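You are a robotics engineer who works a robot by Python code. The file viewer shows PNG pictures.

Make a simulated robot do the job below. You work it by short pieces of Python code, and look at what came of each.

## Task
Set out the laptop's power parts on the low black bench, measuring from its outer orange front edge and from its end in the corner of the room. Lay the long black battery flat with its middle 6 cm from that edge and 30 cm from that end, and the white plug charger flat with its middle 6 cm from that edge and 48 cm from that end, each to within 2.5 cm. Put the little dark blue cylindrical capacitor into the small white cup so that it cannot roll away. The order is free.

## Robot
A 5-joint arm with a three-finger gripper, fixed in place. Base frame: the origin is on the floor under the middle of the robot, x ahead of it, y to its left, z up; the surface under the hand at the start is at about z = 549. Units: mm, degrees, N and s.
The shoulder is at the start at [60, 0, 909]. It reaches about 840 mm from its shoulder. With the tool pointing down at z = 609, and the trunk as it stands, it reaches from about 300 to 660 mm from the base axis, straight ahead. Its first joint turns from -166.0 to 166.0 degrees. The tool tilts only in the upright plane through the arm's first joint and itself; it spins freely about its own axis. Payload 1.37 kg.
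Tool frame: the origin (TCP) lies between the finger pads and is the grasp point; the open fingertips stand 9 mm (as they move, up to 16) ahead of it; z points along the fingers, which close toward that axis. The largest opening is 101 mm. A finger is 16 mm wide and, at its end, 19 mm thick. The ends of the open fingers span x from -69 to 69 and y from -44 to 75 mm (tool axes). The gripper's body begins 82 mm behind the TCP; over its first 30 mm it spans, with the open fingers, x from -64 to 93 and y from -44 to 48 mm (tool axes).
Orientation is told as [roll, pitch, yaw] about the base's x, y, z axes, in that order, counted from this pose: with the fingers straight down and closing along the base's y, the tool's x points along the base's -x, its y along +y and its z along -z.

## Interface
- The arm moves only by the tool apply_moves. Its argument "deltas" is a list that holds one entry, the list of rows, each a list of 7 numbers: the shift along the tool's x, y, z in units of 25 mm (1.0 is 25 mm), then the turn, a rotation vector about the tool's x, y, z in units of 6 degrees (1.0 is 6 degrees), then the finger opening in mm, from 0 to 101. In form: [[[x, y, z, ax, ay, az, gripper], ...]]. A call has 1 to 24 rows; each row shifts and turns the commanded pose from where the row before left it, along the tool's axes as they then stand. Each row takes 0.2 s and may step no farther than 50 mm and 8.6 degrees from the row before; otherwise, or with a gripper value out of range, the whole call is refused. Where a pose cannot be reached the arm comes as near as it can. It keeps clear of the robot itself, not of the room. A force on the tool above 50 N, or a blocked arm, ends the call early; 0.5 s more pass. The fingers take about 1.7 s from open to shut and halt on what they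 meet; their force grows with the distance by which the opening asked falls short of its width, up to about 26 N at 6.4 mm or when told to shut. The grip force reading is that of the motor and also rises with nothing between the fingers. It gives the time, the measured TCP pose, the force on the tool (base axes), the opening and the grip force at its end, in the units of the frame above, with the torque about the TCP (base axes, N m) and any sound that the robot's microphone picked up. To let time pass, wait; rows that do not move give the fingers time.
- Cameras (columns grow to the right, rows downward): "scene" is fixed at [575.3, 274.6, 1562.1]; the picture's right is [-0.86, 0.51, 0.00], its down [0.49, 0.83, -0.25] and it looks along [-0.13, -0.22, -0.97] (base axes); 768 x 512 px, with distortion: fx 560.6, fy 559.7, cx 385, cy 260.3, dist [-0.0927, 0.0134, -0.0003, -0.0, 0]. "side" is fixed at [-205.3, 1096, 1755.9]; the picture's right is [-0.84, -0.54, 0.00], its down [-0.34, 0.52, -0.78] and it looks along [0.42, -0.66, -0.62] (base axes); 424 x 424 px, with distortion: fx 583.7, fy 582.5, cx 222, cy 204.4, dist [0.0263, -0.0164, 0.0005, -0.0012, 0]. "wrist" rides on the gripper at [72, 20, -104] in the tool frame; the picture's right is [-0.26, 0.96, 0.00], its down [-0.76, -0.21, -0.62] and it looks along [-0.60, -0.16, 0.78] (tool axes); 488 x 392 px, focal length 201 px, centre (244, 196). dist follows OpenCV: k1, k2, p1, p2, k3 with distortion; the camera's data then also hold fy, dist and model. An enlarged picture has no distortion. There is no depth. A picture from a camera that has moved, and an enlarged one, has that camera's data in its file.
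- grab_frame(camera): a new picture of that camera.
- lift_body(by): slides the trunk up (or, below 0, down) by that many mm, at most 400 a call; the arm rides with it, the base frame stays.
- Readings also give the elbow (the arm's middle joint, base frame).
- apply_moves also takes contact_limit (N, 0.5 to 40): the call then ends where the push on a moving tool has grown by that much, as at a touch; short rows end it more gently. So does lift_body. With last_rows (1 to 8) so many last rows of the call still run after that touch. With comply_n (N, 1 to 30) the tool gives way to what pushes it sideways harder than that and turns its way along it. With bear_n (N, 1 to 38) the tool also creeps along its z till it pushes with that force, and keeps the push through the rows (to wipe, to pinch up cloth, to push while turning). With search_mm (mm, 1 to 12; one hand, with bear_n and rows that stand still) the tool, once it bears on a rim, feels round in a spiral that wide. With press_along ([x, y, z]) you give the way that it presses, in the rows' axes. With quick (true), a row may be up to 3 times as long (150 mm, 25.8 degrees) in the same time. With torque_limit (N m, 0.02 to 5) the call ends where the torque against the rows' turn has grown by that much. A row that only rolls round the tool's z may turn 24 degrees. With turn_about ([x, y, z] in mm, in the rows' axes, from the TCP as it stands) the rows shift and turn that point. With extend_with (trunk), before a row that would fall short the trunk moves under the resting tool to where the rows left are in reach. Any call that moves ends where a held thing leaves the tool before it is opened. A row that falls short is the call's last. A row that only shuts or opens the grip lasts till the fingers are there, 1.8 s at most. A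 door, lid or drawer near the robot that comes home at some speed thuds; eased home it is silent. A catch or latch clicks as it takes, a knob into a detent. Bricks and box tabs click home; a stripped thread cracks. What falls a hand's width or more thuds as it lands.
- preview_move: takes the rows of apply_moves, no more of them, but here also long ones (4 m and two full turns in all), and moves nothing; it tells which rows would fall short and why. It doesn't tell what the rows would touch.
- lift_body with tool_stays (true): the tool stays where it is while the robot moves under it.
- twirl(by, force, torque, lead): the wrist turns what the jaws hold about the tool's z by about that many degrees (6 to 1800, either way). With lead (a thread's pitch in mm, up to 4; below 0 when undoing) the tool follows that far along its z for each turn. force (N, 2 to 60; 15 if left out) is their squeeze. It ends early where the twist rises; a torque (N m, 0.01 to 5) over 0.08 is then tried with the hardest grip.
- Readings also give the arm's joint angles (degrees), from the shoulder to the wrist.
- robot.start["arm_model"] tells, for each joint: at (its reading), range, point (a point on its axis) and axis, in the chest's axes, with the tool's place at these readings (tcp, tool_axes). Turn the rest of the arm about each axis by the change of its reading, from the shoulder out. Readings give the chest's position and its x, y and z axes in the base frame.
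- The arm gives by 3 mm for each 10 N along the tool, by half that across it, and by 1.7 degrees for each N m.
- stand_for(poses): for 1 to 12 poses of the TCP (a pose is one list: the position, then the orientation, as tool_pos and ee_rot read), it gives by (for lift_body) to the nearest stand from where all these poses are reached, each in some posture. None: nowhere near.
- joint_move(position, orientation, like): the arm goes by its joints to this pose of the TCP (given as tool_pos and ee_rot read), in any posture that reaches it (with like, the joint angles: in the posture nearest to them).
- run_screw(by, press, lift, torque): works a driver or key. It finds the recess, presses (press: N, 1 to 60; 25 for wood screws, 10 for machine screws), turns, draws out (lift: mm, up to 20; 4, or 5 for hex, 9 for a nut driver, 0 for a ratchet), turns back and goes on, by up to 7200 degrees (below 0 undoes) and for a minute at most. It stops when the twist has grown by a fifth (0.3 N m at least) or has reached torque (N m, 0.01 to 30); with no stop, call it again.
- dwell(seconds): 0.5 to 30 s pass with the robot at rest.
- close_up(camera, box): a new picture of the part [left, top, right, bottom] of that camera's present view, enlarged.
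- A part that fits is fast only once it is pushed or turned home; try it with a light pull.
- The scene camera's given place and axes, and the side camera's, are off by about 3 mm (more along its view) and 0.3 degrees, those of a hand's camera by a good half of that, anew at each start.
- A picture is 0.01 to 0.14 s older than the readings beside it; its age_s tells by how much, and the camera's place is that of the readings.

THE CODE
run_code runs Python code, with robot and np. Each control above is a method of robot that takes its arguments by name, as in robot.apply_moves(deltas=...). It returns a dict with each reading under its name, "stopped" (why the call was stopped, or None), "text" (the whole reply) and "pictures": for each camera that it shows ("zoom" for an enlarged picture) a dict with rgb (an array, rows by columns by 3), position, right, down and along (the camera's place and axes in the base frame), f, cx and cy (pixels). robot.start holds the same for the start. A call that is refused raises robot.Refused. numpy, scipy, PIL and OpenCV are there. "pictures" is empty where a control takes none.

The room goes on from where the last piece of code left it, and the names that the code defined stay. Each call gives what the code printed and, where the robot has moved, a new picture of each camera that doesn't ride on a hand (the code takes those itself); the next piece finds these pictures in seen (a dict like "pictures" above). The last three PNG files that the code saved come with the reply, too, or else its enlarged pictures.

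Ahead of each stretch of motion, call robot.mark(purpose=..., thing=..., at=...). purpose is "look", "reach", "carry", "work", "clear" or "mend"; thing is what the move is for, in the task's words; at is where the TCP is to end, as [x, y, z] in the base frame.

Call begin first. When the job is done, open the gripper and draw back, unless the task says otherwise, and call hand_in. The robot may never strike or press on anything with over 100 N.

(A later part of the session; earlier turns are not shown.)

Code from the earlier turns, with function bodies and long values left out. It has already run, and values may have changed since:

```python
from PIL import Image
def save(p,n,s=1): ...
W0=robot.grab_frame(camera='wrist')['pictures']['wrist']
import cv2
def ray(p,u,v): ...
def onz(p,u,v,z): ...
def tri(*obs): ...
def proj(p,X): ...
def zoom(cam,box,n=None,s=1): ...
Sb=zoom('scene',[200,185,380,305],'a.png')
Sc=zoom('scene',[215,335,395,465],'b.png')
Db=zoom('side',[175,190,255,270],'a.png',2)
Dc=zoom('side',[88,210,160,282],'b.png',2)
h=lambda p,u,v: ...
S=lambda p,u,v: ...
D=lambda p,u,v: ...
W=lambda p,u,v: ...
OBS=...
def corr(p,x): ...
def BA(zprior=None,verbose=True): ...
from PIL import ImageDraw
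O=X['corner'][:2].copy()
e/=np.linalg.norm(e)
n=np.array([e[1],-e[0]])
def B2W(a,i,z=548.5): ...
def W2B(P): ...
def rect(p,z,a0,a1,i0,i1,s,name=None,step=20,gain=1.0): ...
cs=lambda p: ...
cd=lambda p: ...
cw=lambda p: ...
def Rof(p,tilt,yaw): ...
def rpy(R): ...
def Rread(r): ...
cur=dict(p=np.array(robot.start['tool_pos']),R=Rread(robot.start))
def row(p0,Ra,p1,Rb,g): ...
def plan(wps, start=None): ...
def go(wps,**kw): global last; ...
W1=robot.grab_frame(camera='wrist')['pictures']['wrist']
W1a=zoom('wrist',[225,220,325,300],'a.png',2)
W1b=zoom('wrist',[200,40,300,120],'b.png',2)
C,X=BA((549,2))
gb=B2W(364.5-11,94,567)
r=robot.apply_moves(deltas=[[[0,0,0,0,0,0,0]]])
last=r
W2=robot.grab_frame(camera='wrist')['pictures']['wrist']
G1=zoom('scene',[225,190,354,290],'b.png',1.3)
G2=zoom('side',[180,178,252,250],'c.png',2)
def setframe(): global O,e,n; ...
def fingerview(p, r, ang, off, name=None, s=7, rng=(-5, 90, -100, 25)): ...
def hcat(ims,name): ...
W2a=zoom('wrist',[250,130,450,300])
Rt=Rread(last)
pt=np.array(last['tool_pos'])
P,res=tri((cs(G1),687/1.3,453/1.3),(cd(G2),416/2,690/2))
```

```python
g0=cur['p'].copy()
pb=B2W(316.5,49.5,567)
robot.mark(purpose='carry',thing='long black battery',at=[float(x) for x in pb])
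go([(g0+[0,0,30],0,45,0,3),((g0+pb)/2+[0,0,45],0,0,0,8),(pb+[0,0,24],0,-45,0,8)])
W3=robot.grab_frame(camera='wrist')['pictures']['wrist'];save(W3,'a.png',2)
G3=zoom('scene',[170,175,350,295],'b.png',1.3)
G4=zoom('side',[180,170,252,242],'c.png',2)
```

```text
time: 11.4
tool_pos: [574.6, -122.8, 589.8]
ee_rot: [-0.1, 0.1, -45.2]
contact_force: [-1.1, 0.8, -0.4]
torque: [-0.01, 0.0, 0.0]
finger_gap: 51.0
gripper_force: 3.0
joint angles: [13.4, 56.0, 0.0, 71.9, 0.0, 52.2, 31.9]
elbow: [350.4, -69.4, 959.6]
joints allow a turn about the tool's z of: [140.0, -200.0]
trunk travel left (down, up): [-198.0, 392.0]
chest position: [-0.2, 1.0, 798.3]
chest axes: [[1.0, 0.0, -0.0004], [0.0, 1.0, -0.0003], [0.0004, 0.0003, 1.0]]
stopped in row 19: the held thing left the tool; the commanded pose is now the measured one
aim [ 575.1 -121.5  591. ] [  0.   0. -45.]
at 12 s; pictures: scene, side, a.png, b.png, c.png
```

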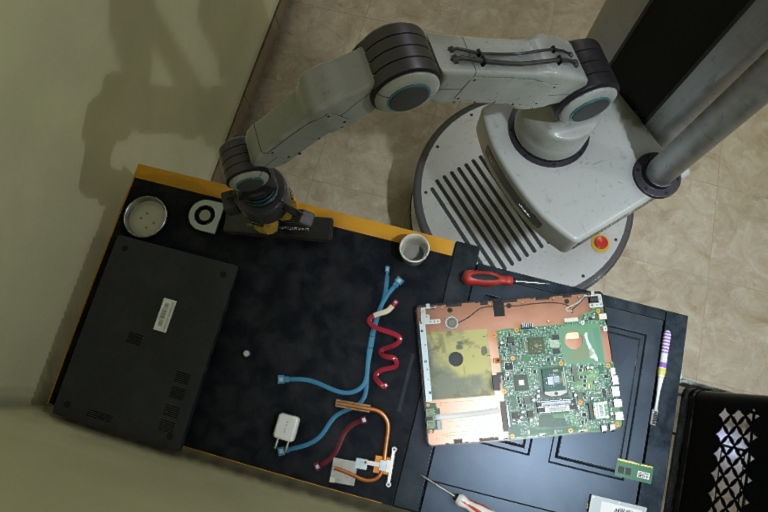

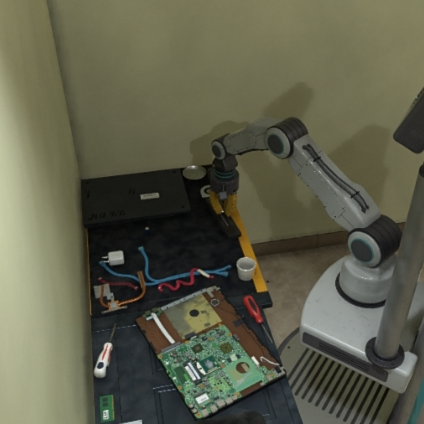

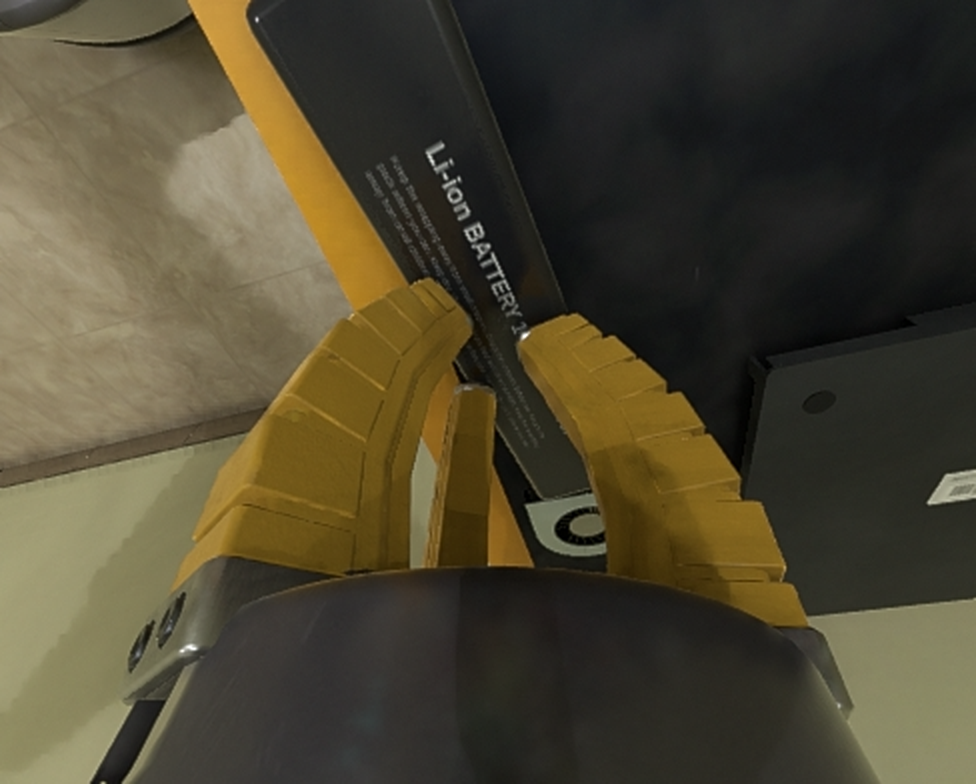

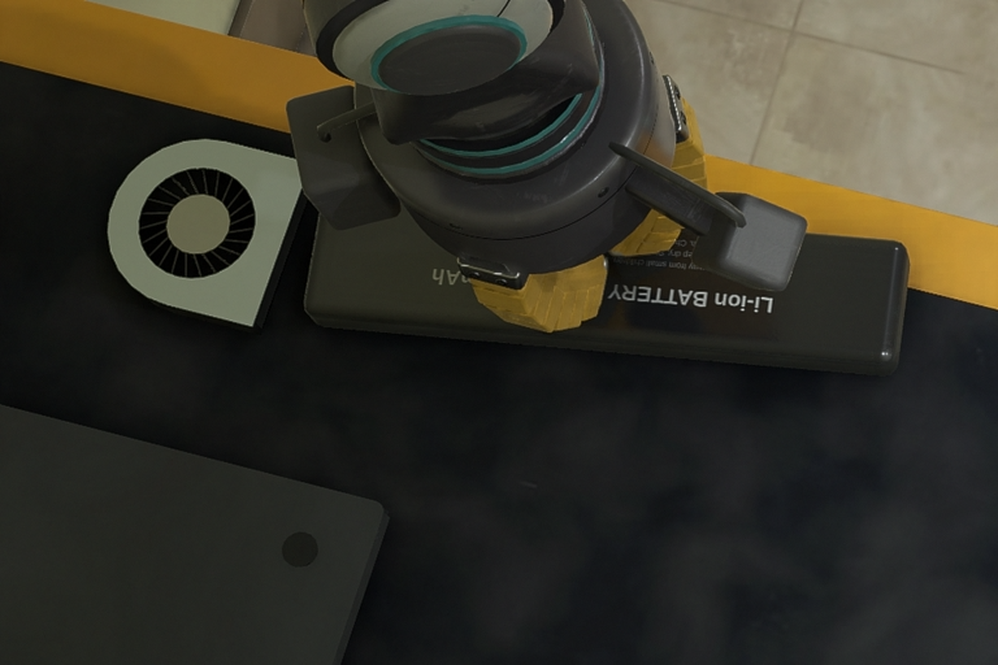

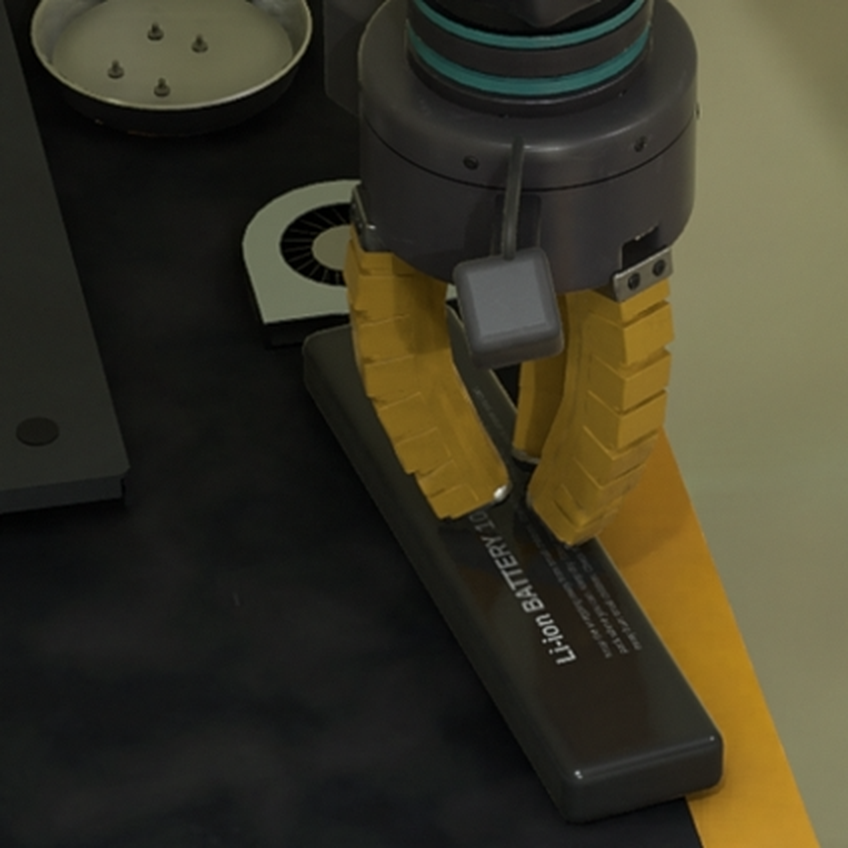

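```python
rr=robot.grab_frame(camera='wrist');print(rr['text']);W3=rr['pictures']['wrist']
rect(cs(G3),567,130,450,-20,180,3.4,'a.png',10,1.6)
P,res=tri((cs(G3),772/1.3,297/1.3),(cd(G4),577/2,661/2),(cw(W3),426/2,150/2));print('L',P,res,W2B(P),'was',W2B(X['batL']))
print('h',W2B(onz(cs(G3),435/1.3,267/1.3,570)),'was',W2B(X['bath']))
print('fan',W2B(onz(cs(G3),253/1.3,326/1.3,559.5)),'was',W2B(X['fan2']))
W3a=zoom('wrist',[190,110,410,290])
W3b=zoom('wrist',[195,125,305,215],'c.png',2)
r0=last
hcat([fingerview(cw(W3a),last,90,8),fingerview(cd(G4),last,90,8)],'b.png')
```

```text
taken
L [533.4 -78.2 566.5] [0.5, 0.2, 0.5] [376.59639104  50.65447401] was [368.39233179  34.05283883]
h [262.9614644  70.3544305] was [368.70186807 151.58263026]
fan [205.38045622 103.81478626] was [205.65970336 103.93947211]
at 12 s; pictures: a.png, c.png, b.png
```

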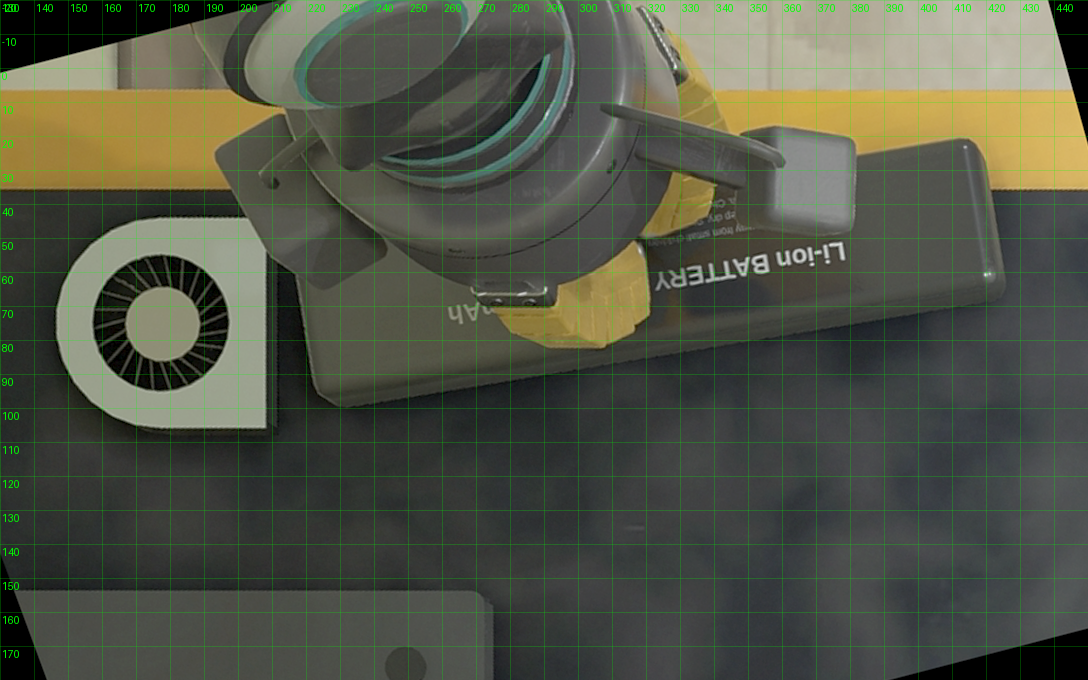

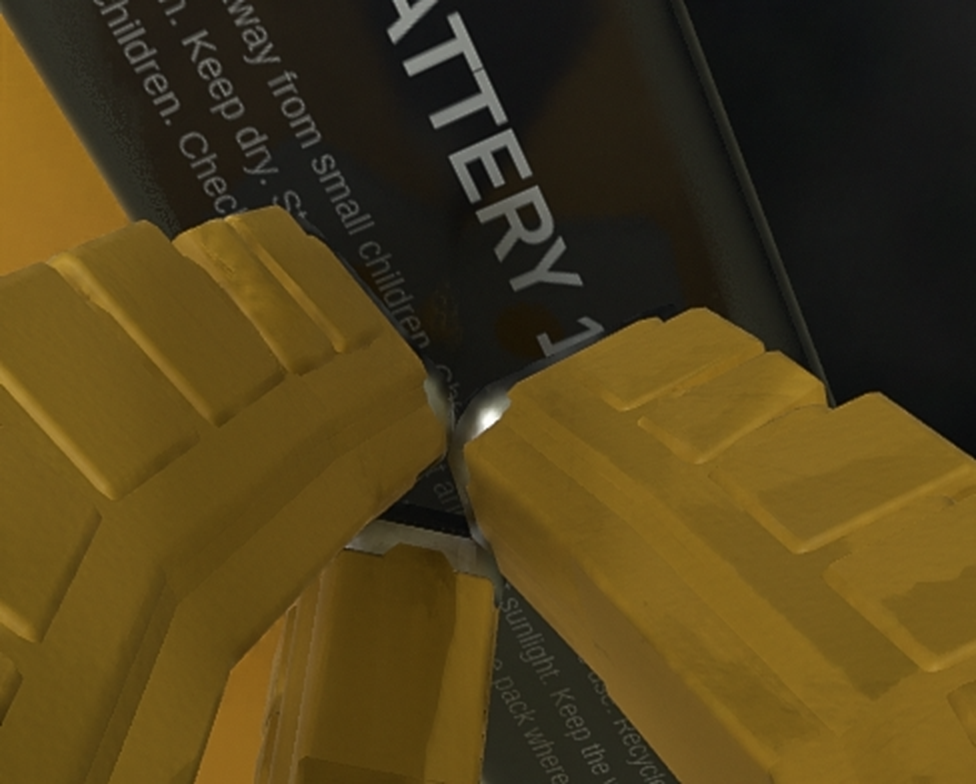

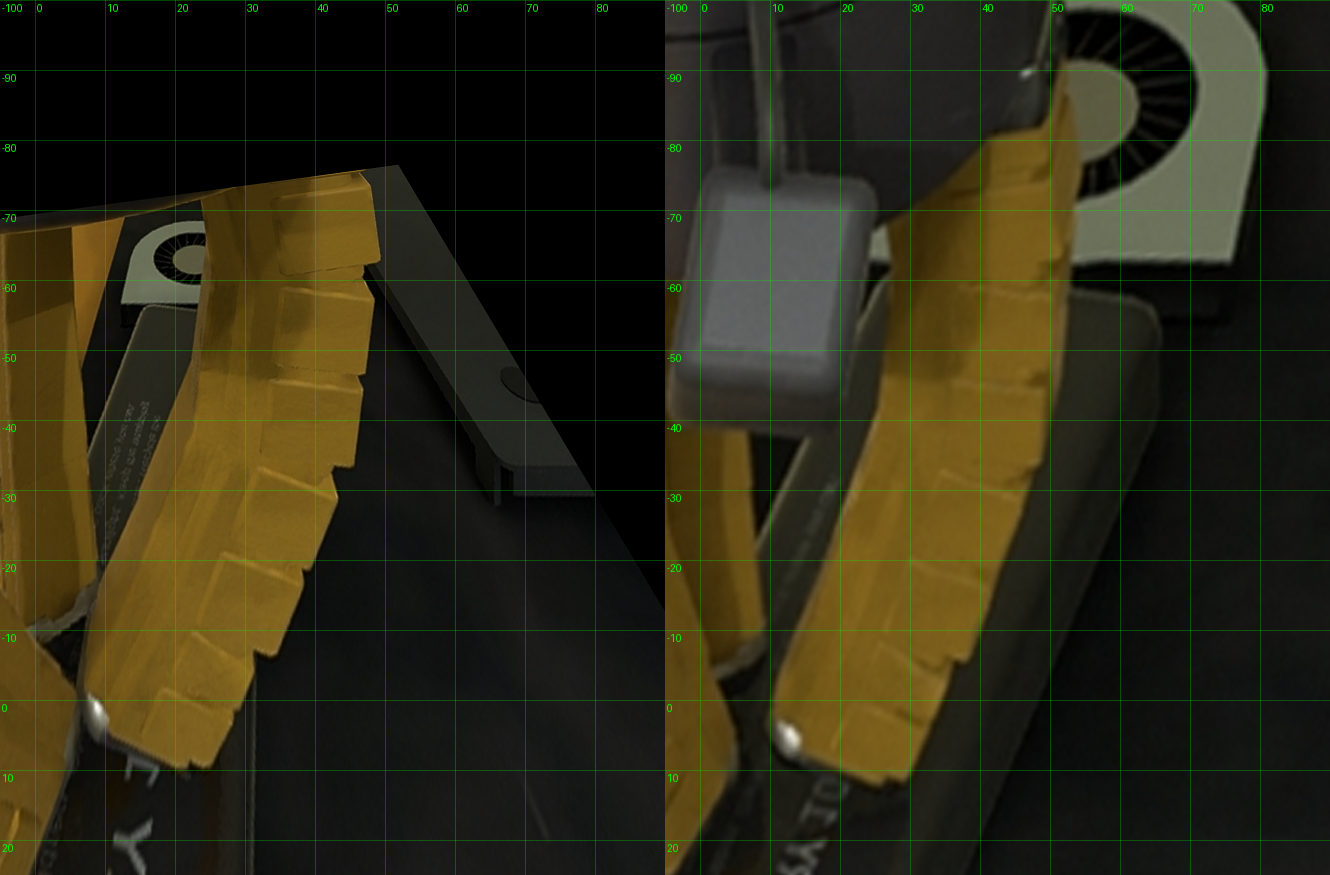

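```python
G3=zoom('scene',[215,180,344,266],'a.png',1.5)
G4=zoom('side',[180,172,250,242],'b.png',2)
W3=robot.grab_frame(camera='wrist')['pictures']['wrist']
W3a=zoom('wrist',[190,110,410,290])
hcat([fingerview(cw(W3a),last,90,8),fingerview(cd(G4),last,90,8)],'c.png')
```

```text
at 12 s; pictures: a.png, b.png, c.png
```

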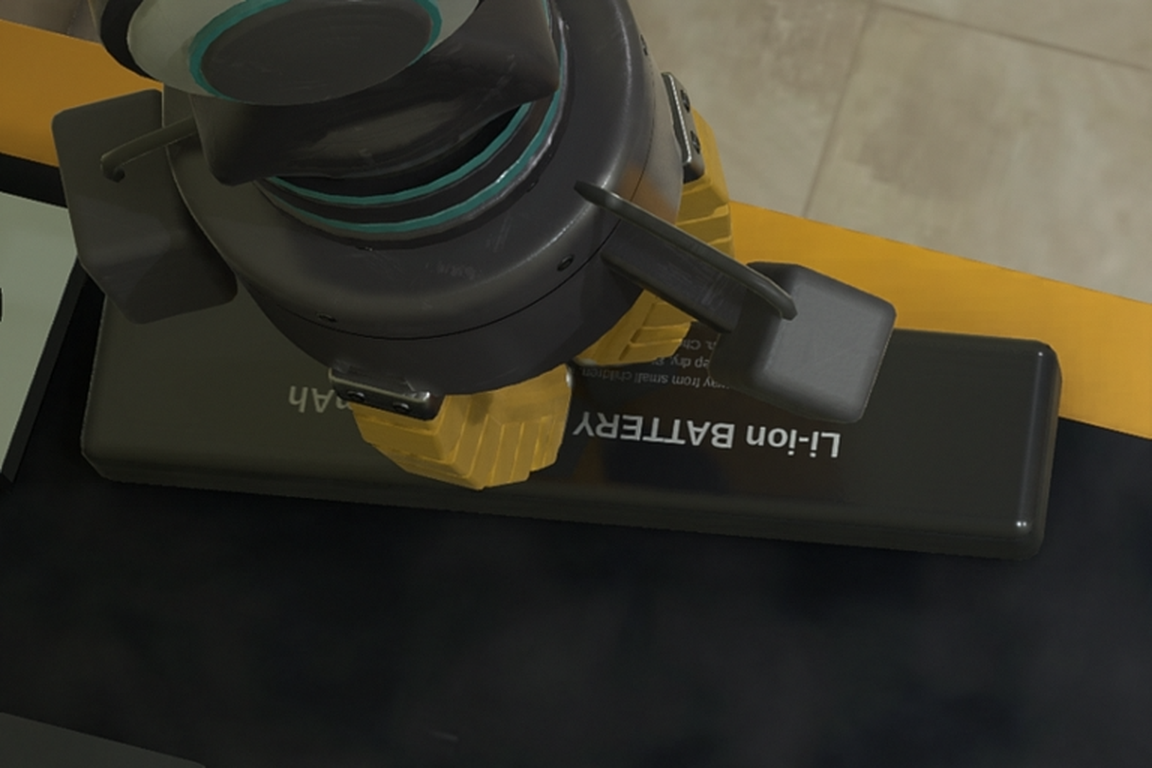

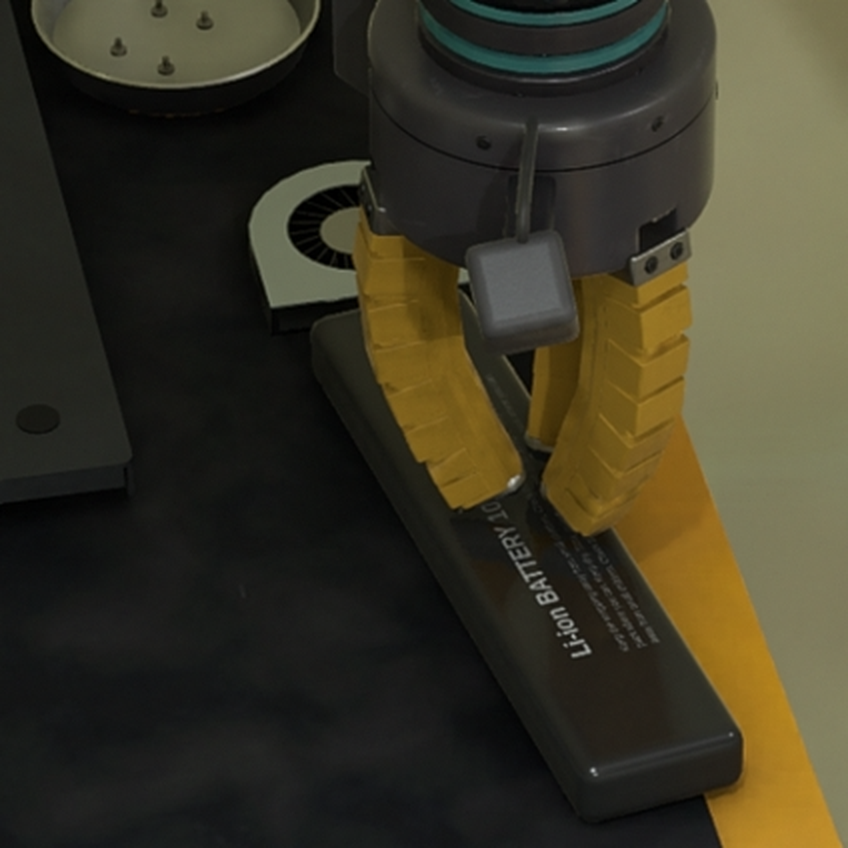

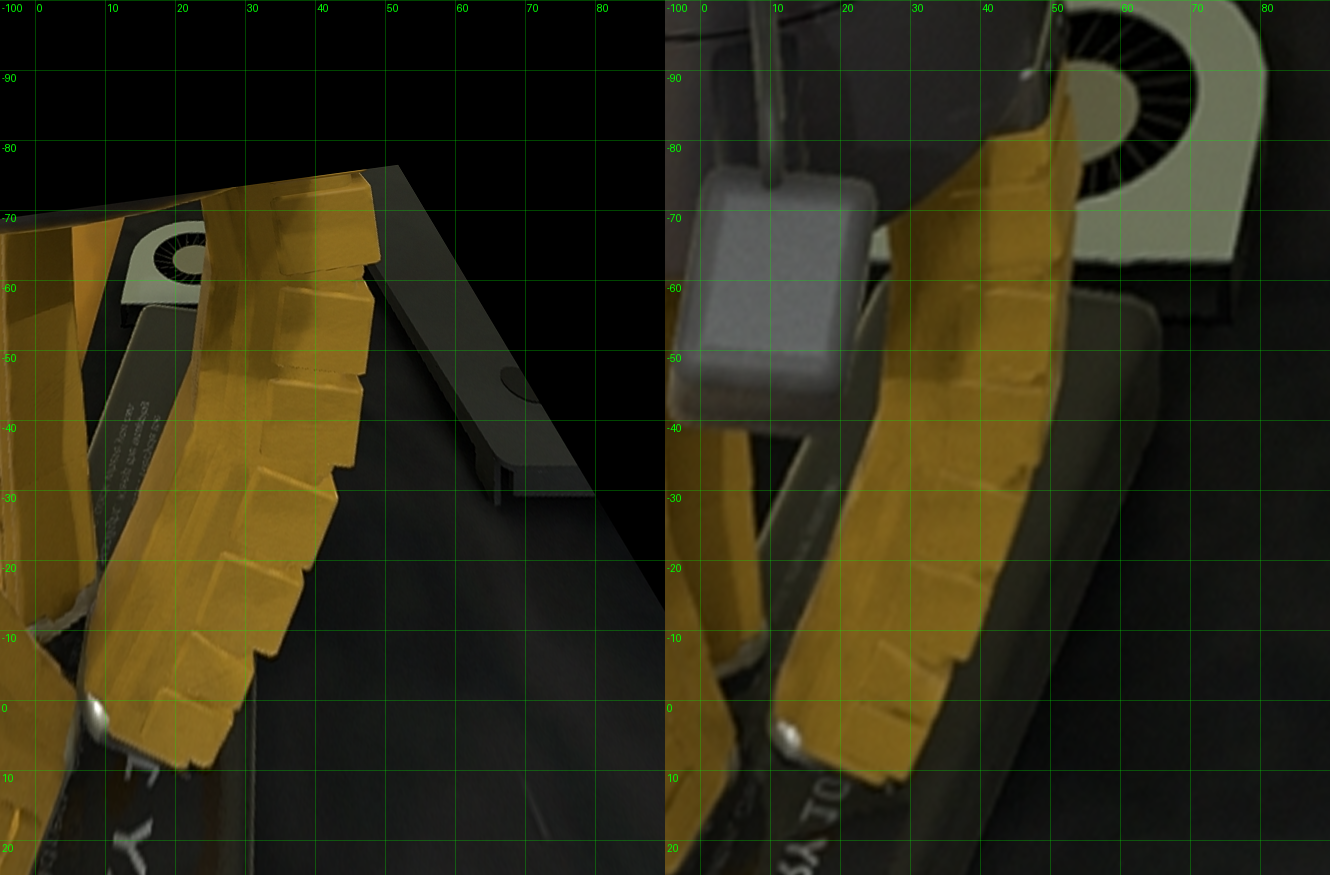

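```python
cur['g']=10.
gc=np.r_[X['cap_top'][:2],565.]
robot.mark(purpose='reach',thing='dark blue cylindrical capacitor',at=[float(x) for x in gc])
wps=[(cur['p']+[12,14,28],1,-38,28,3),(gc+[-22,-22,55],18,27,28,11),(gc+[0,0,32],21,36,28,4)]
rows,_=plan(wps)
t=robot.preview_move(deltas=[rows])['text'];print(t)
if t.startswith('every'):
    cur['g']=28.
    go(wps)
    W4=robot.grab_frame(camera='wrist')['pictures']['wrist'];save(W4,'a.png',2)
    W4a=zoom('wrist',[185,95,315,215],'b.png',2)
    G5=zoom('side',[115,185,185,255],'c.png',2)
```

```text
every row is in reach
time: 16.6
tool_pos: [740.6, 73.8, 597.9]
ee_rot: [-10.8, -18.1, 37.7]
contact_force: [-0.1, 0.3, -0.4]
torque: [0.01, -0.03, 0.03]
finger_gap: 27.1
gripper_force: 3.5
joint angles: [-6.1, 76.3, 0.0, 26.9, 0.0, 55.8, -29.9]
elbow: [394.1, 37.5, 846.6]
joints allow a turn about the tool's z of: [200.0, -140.0]
trunk travel left (down, up): [-198.0, 392.0]
chest position: [0.0, 1.4, 798.3]
chest axes: [[1.0, 0.0, -0.0007], [0.0, 1.0, -0.0009], [0.0007, 0.0009, 1.0]]
aim [739.8  72.2 597. ] [-10.9 -18.1  37.7]
at 17 s; pictures: scene, side, a.png, b.png, c.png
```

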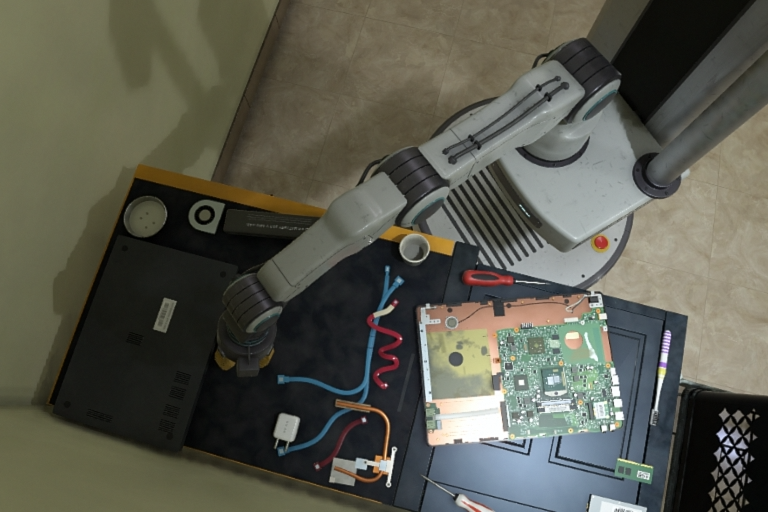

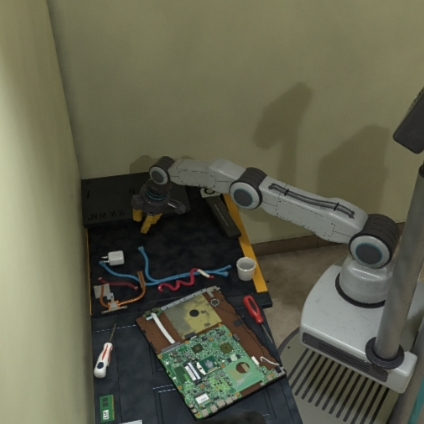

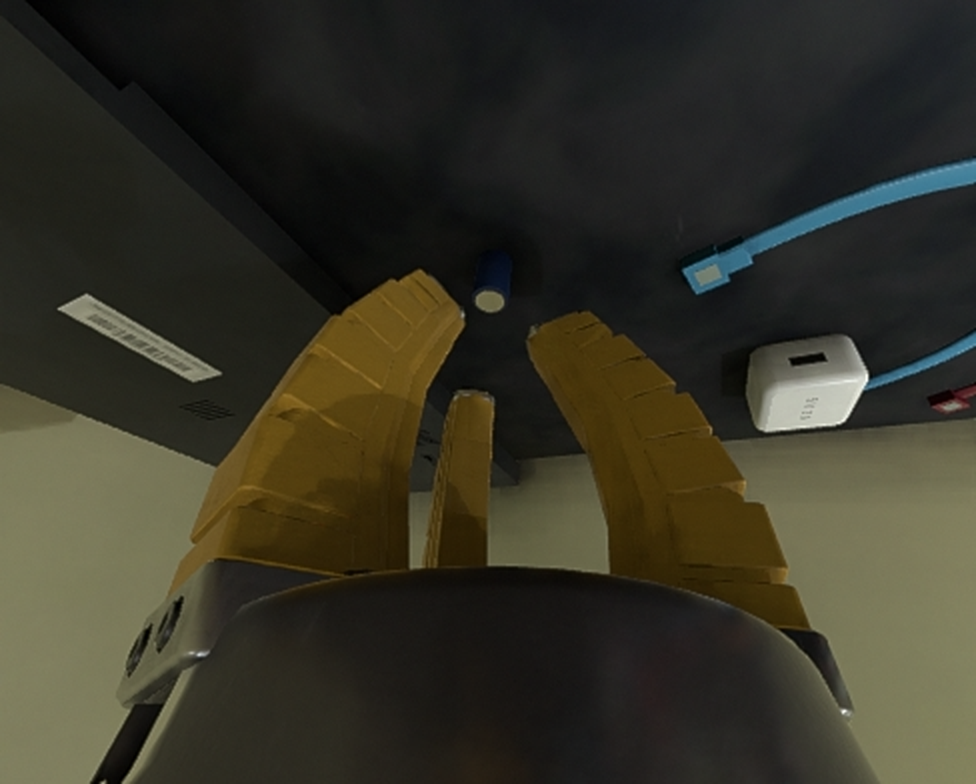

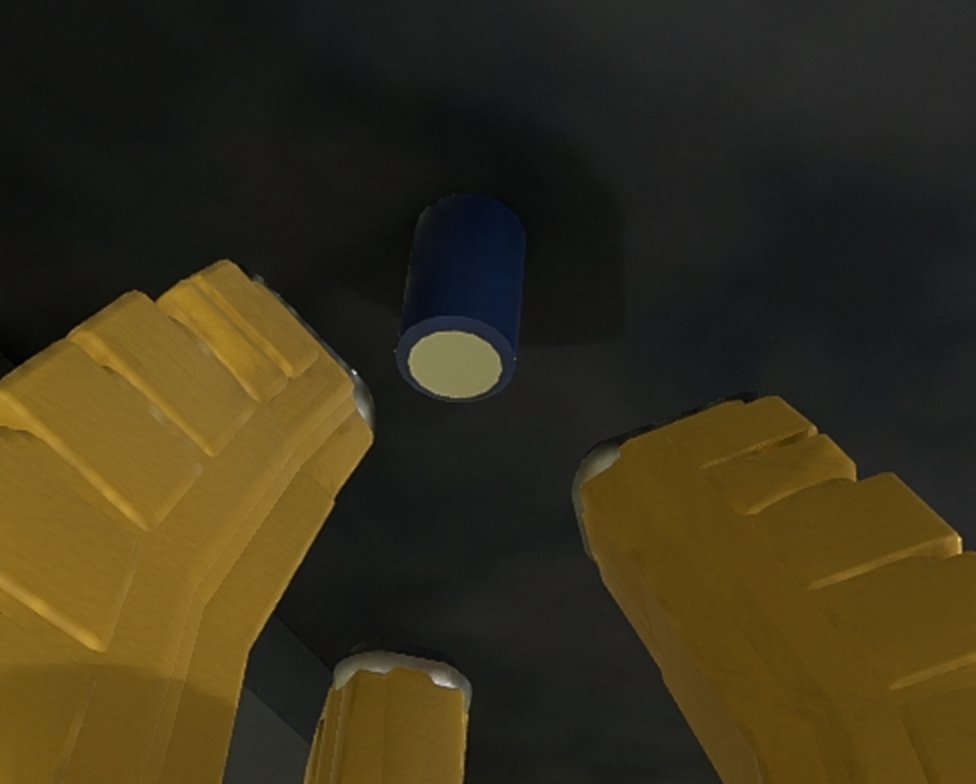

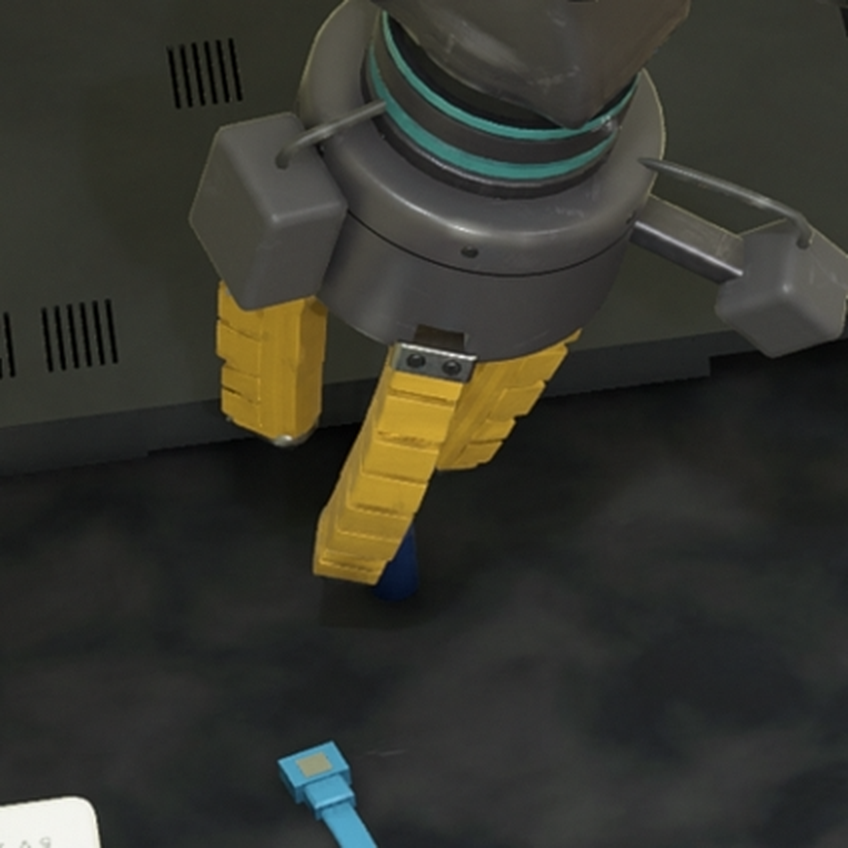

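```python
W4b=zoom('wrist',[330,115,450,225],'a.png',2)
OBS['cap_top'].append(W(W4a,455,364))
OBS['bp'].append(W(W4,707,275))
OBS['chtext'].append(W(W4,809,409))
C,X=BA((548.5,3));setframe()
print('cap by wrist',onz(cw(W4a),455/2,364/2,X['cap_top'][2]),onz(W4a,455/2,364/2,X['cap_top'][2]))
def overlay(p,polys,name,s=2,gain=1.0):
    a=(255*(np.asarray(p['rgb'])/255.)**(1/gain)).astype(np.uint8)
    im=Image.fromarray(a);im=im.resize((int(im.width*s),int(im.height*s)),Image.LANCZOS);d=ImageDraw.Draw(im)
    for P in polys:
        uv=(proj(p,P)+0.25)*s; d.line([tuple(x) for x in uv],fill=(255,0,0))
    if name: im.save(name)
    return im
def circ(c,r,z): 
    a=np.linspace(0,2*np.pi,40);return np.stack([c[0]+r*np.cos(a),c[1]+r*np.sin(a),np.full(40,z)],1)
c=X['cap_top']
overlay(cw(W4a),[circ(c,6.25,c[2]),circ(c,6.25,c[2]-20)],'b.png',2,1.6)
r28=last
hcat([fingerview(cw(W4a),last,90,8,rng=(-5,50,-30,25),s=12),fingerview(cw(W4a),last,-30,-8,rng=(-5,50,-30,25),s=12)],'c.png')
```

```text
cost 8.437492776470865
scene [ 1.27 -0.75 -2.31  0.1   0.04 -0.09]
side [-0.01 -0.38 -0.23  0.05 -0.14 -0.13]
wrist [ 1.44 -0.44  0.93 -0.05  0.12  0.07]
corner [ 763.9 -379.5  546.7]
corner_in [ 782.2 -354.6  548.6]
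near [305.1  77.7 546.6]
near_in [325.7  99.8 548.6]
cap_top [739.4  72.6 569.7]
bp [708.7 141.8 555.5]
bp2 [443.6  62.8 556.1]
bp3 [435.9  92.6 556.1]
rp [461.8 123.8 553.9]
rp2 [616.3 276.5 555.2]
rp3 [724.5 304.2 555.8]
pin1 [772.5 241.6 561.9]
pin2 [758.7 255.  562.7]
chtext [737.1 219.7 574.1]
cuprim [386.7  61.8 594.6]
fan1 [ 648.3 -205.   559.1]
fan2 [ 691.6 -160.8  559.8]
fanc [ 692.2 -205.1  558.3]
foot [ 852.9 -220.   566.8]
batL [527.2 -95.8 569.4]
bath [609.8 -12.  570.3]
cap by wrist [739.59771989  73.05630396 569.67863323] [740.49694218  71.4869238  569.67863323]
at 17 s; pictures: a.png, b.png, c.png
```

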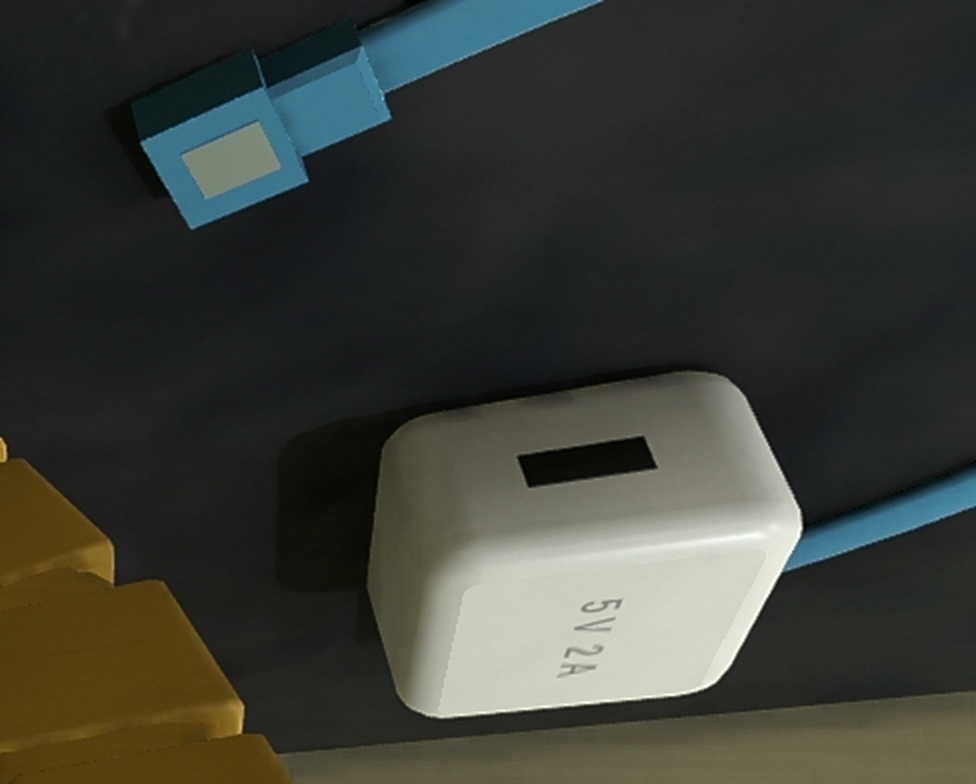

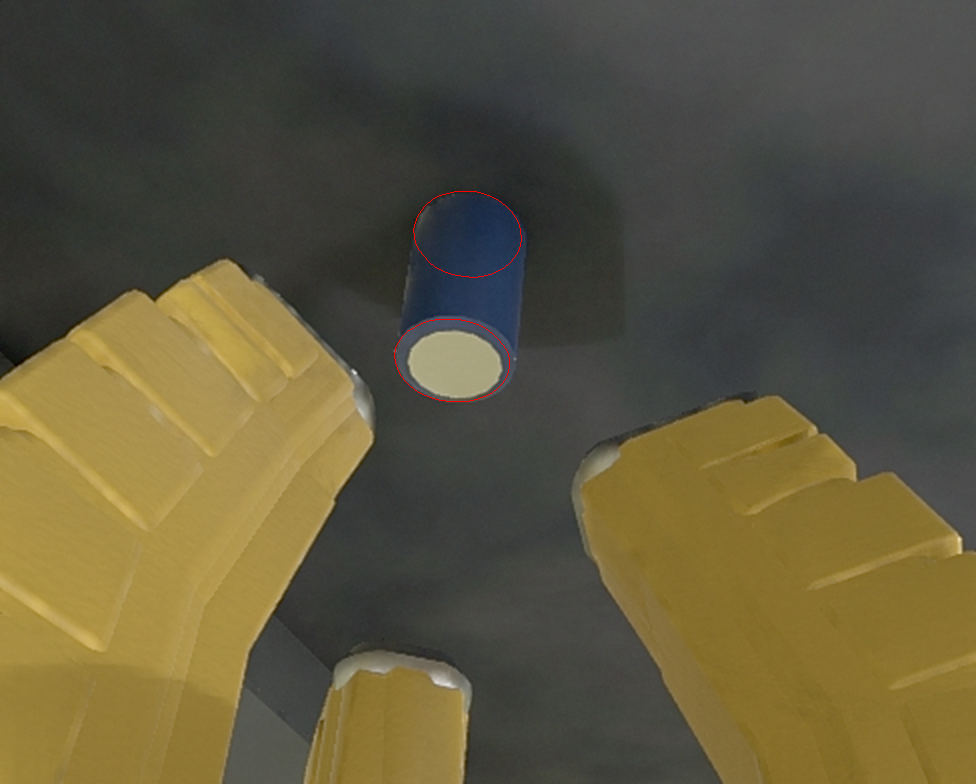

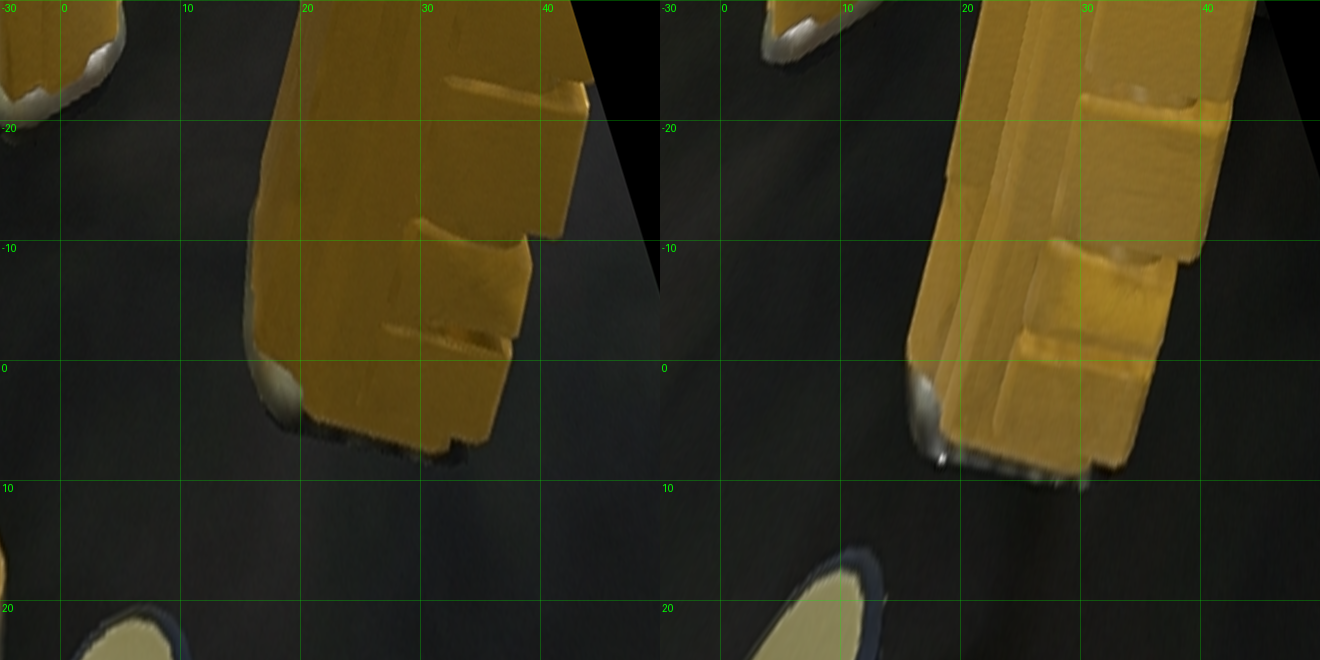

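```python
Rt=Rread(last);pt=np.array(last['tool_pos'])
print('cam in tool',Rt.T@(W4a['position']-pt),(Rt.T@np.stack([W4a['right'],W4a['down'],W4a['along']],1)).T.round(3))
def f3(ang,off,r,z):
    d=np.array([np.cos(np.radians(ang)),np.sin(np.radians(ang)),0]);t=np.array([d[1],-d[0],0]);return r*d+off*t+[0,0,z]
def back(p,uv,ang,off):
    o,d=ray(p,*uv);o=Rt.T@(o-pt);d=Rt.T@d
    dd=np.array([np.cos(np.radians(ang)),np.sin(np.radians(ang)),0]);t=np.array([dd[1],-dd[0],0])
    P=o+d*(off-o@t)/(d@t);return np.array([P@dd,P[2]])
uR=proj(cw(W4a),Rt@f3(90,8,35.5,6.7)+pt)[0];uL=proj(cw(W4a),Rt@f3(-30,-8,33.7,8.7)+pt)[0]
for dx in (0,0.5,1,1.25,1.44,1.75,2):
    x=C['wrist'].copy();x[0]=dx;q=corr(W4a,x);print(dx,back(q,uR,90,8).round(1),back(q,uL,-30,-8).round(1))
```

```text
cam in tool [  71.57022026   19.42039407 -106.45422428] [[-0.262  0.965  0.002]
 [-0.758 -0.205 -0.619]
 [-0.597 -0.164  0.785]]
0 [34.2  7.4] [35.1  6.2]
0.5 [34.7  7.1] [34.6  7. ]
1 [35.1  6.9] [34.1  7.9]
1.25 [35.3  6.8] [33.9  8.4]
1.44 [35.5  6.7] [33.7  8.7]
1.75 [35.8  6.6] [33.4  9.3]
2 [36.   6.4] [33.1  9.7]
at 17 s; pictures: none, as the robot has not moved
```

```python
p=cur['p']+[-1.0,-1.4,0]
r=go([(np.r_[p[:2],573],21,36,23,5),(np.r_[p[:2],560],21,36,23,9)],contact_limit=2.5)
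W5a=zoom('wrist',[185,115,315,225],'a.png',2)
G6=zoom('side',[115,190,185,260],'b.png',2)
```

```text
time: 19.2
tool_pos: [741.0, 71.6, 569.1]
ee_rot: [-10.8, -17.8, 37.8]
contact_force: [-0.4, -0.3, 0.9]
torque: [0.01, 0.04, 0.01]
finger_gap: 22.5
gripper_force: 3.9
joint angles: [-5.9, 78.3, 0.0, 28.7, 0.0, 52.2, -30.2]
elbow: [396.7, 36.6, 831.4]
joints allow a turn about the tool's z of: [200.0, -140.0]
trunk travel left (down, up): [-198.0, 392.0]
chest position: [-0.1, 1.4, 798.2]
chest axes: [[1.0, -0.0001, -0.0006], [0.0001, 1.0, -0.0008], [0.0006, 0.0008, 1.0]]
stopped in row 10: the force on the tool changed by as much as was asked; the commanded pose now lies on the row's line, as far along as the tool got
aim [738.8  70.8 560. ] [-10.9 -18.1  37.7]
at 19 s; pictures: scene, side, a.png, b.png
```

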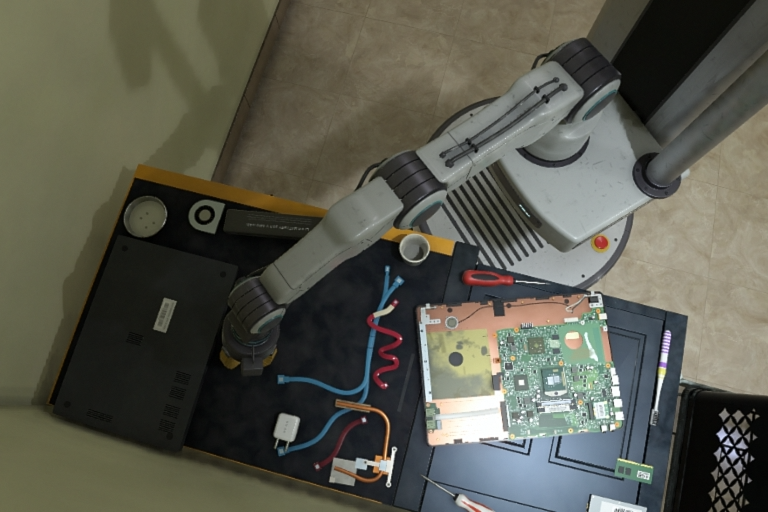

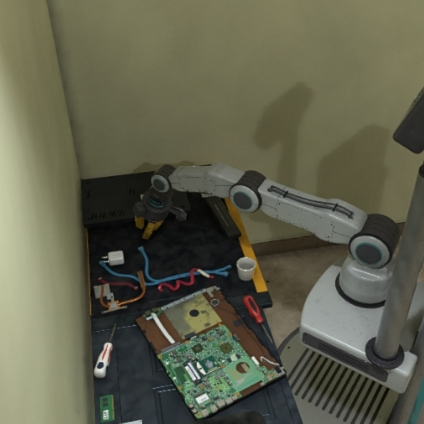

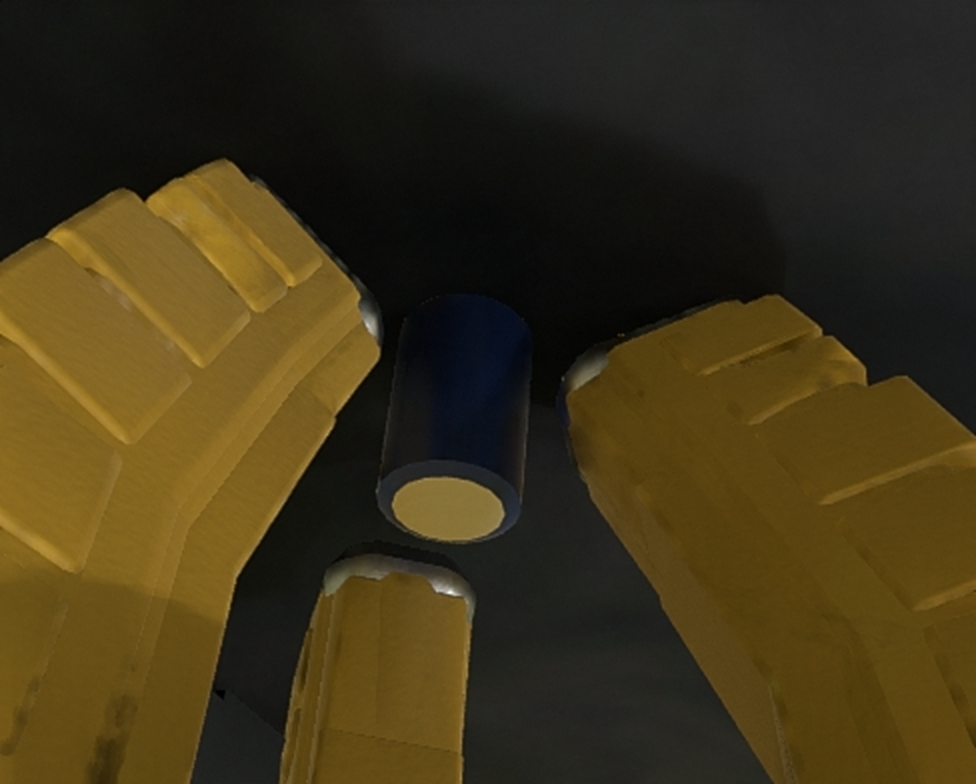

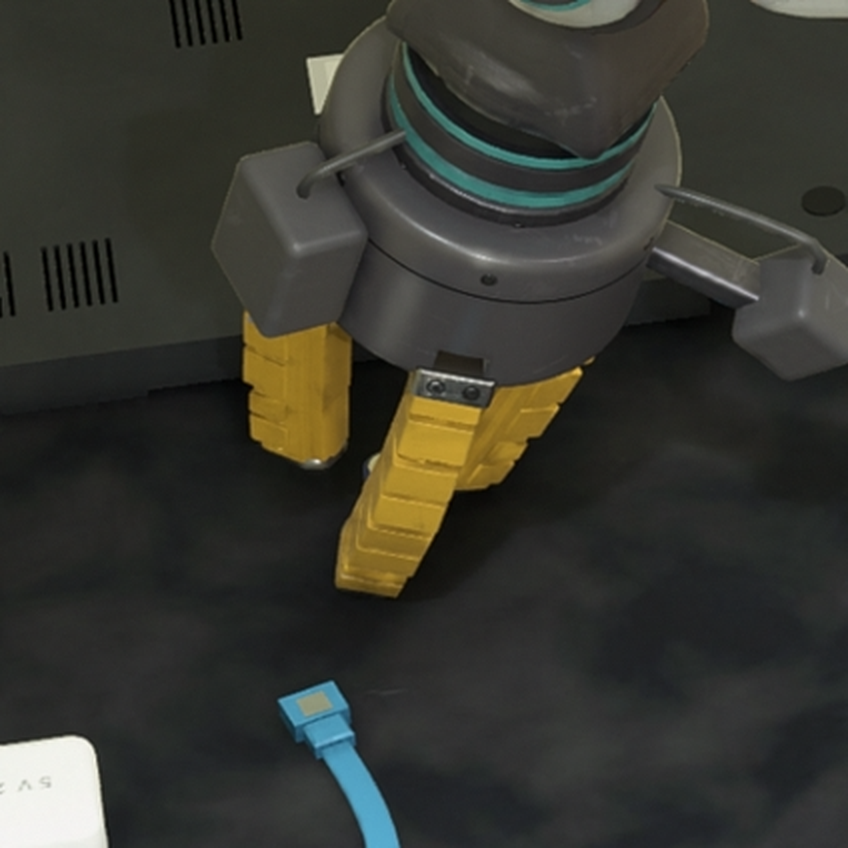

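```python
C['wrist'][0]=0.6
Rt=Rread(last);pt=np.array(last['tool_pos'])
P,res=tri((cw(W4a),455/2,364/2),(cw(W5a),447/2,509/2));print('cap top',P,res,Rt.T@(P-pt))
P,res=tri((cw(W4a),455/2,364/2),(cw(W5a),447/2,509/2),(cd(Dc),693/2,215/2),(cs(Sc),163,72));print('cap top',P,res,Rt.T@(P-pt))
P,res=tri((cw(W5a),775/2,297/2),(cd(G6),398/2,597/2));print('outer corner',P,res,Rt.T@(P-pt))
P,res=tri((cw(W5a),472/2,595/2),(cd(G6),315/2,465/2));print('far finger inner corner',P,res,Rt.T@(P-pt))
hcat([fingerview(cw(W5a),last,90,8,rng=(-5,50,-30,25),s=12),fingerview(cw(W5a),last,-30,-8,rng=(-5,50,-30,25),s=12)],'c.png')
G7=zoom('scene',[190,310,319,396],'a.png',1.5)
```

```text
cap top [742.   72.6 567.7] [0.2, 0.2] [-0.90792321  0.50425379  1.69746975]
cap top [739.6  72.2 569.3] [0.5, 0.5, 0.3, 0.5] [ 0.64198258  1.23058347 -0.6584244 ]
outer corner [720.7  94.6 549.9] [0.9, 0.9] [ 7.71960816 33.38747412 11.63676164]
far finger inner corner [757.   80.5 566.4] [0.2, 0.2] [-16.40564438  -1.20664021   8.47931908]
at 19 s; pictures: c.png, a.png
```

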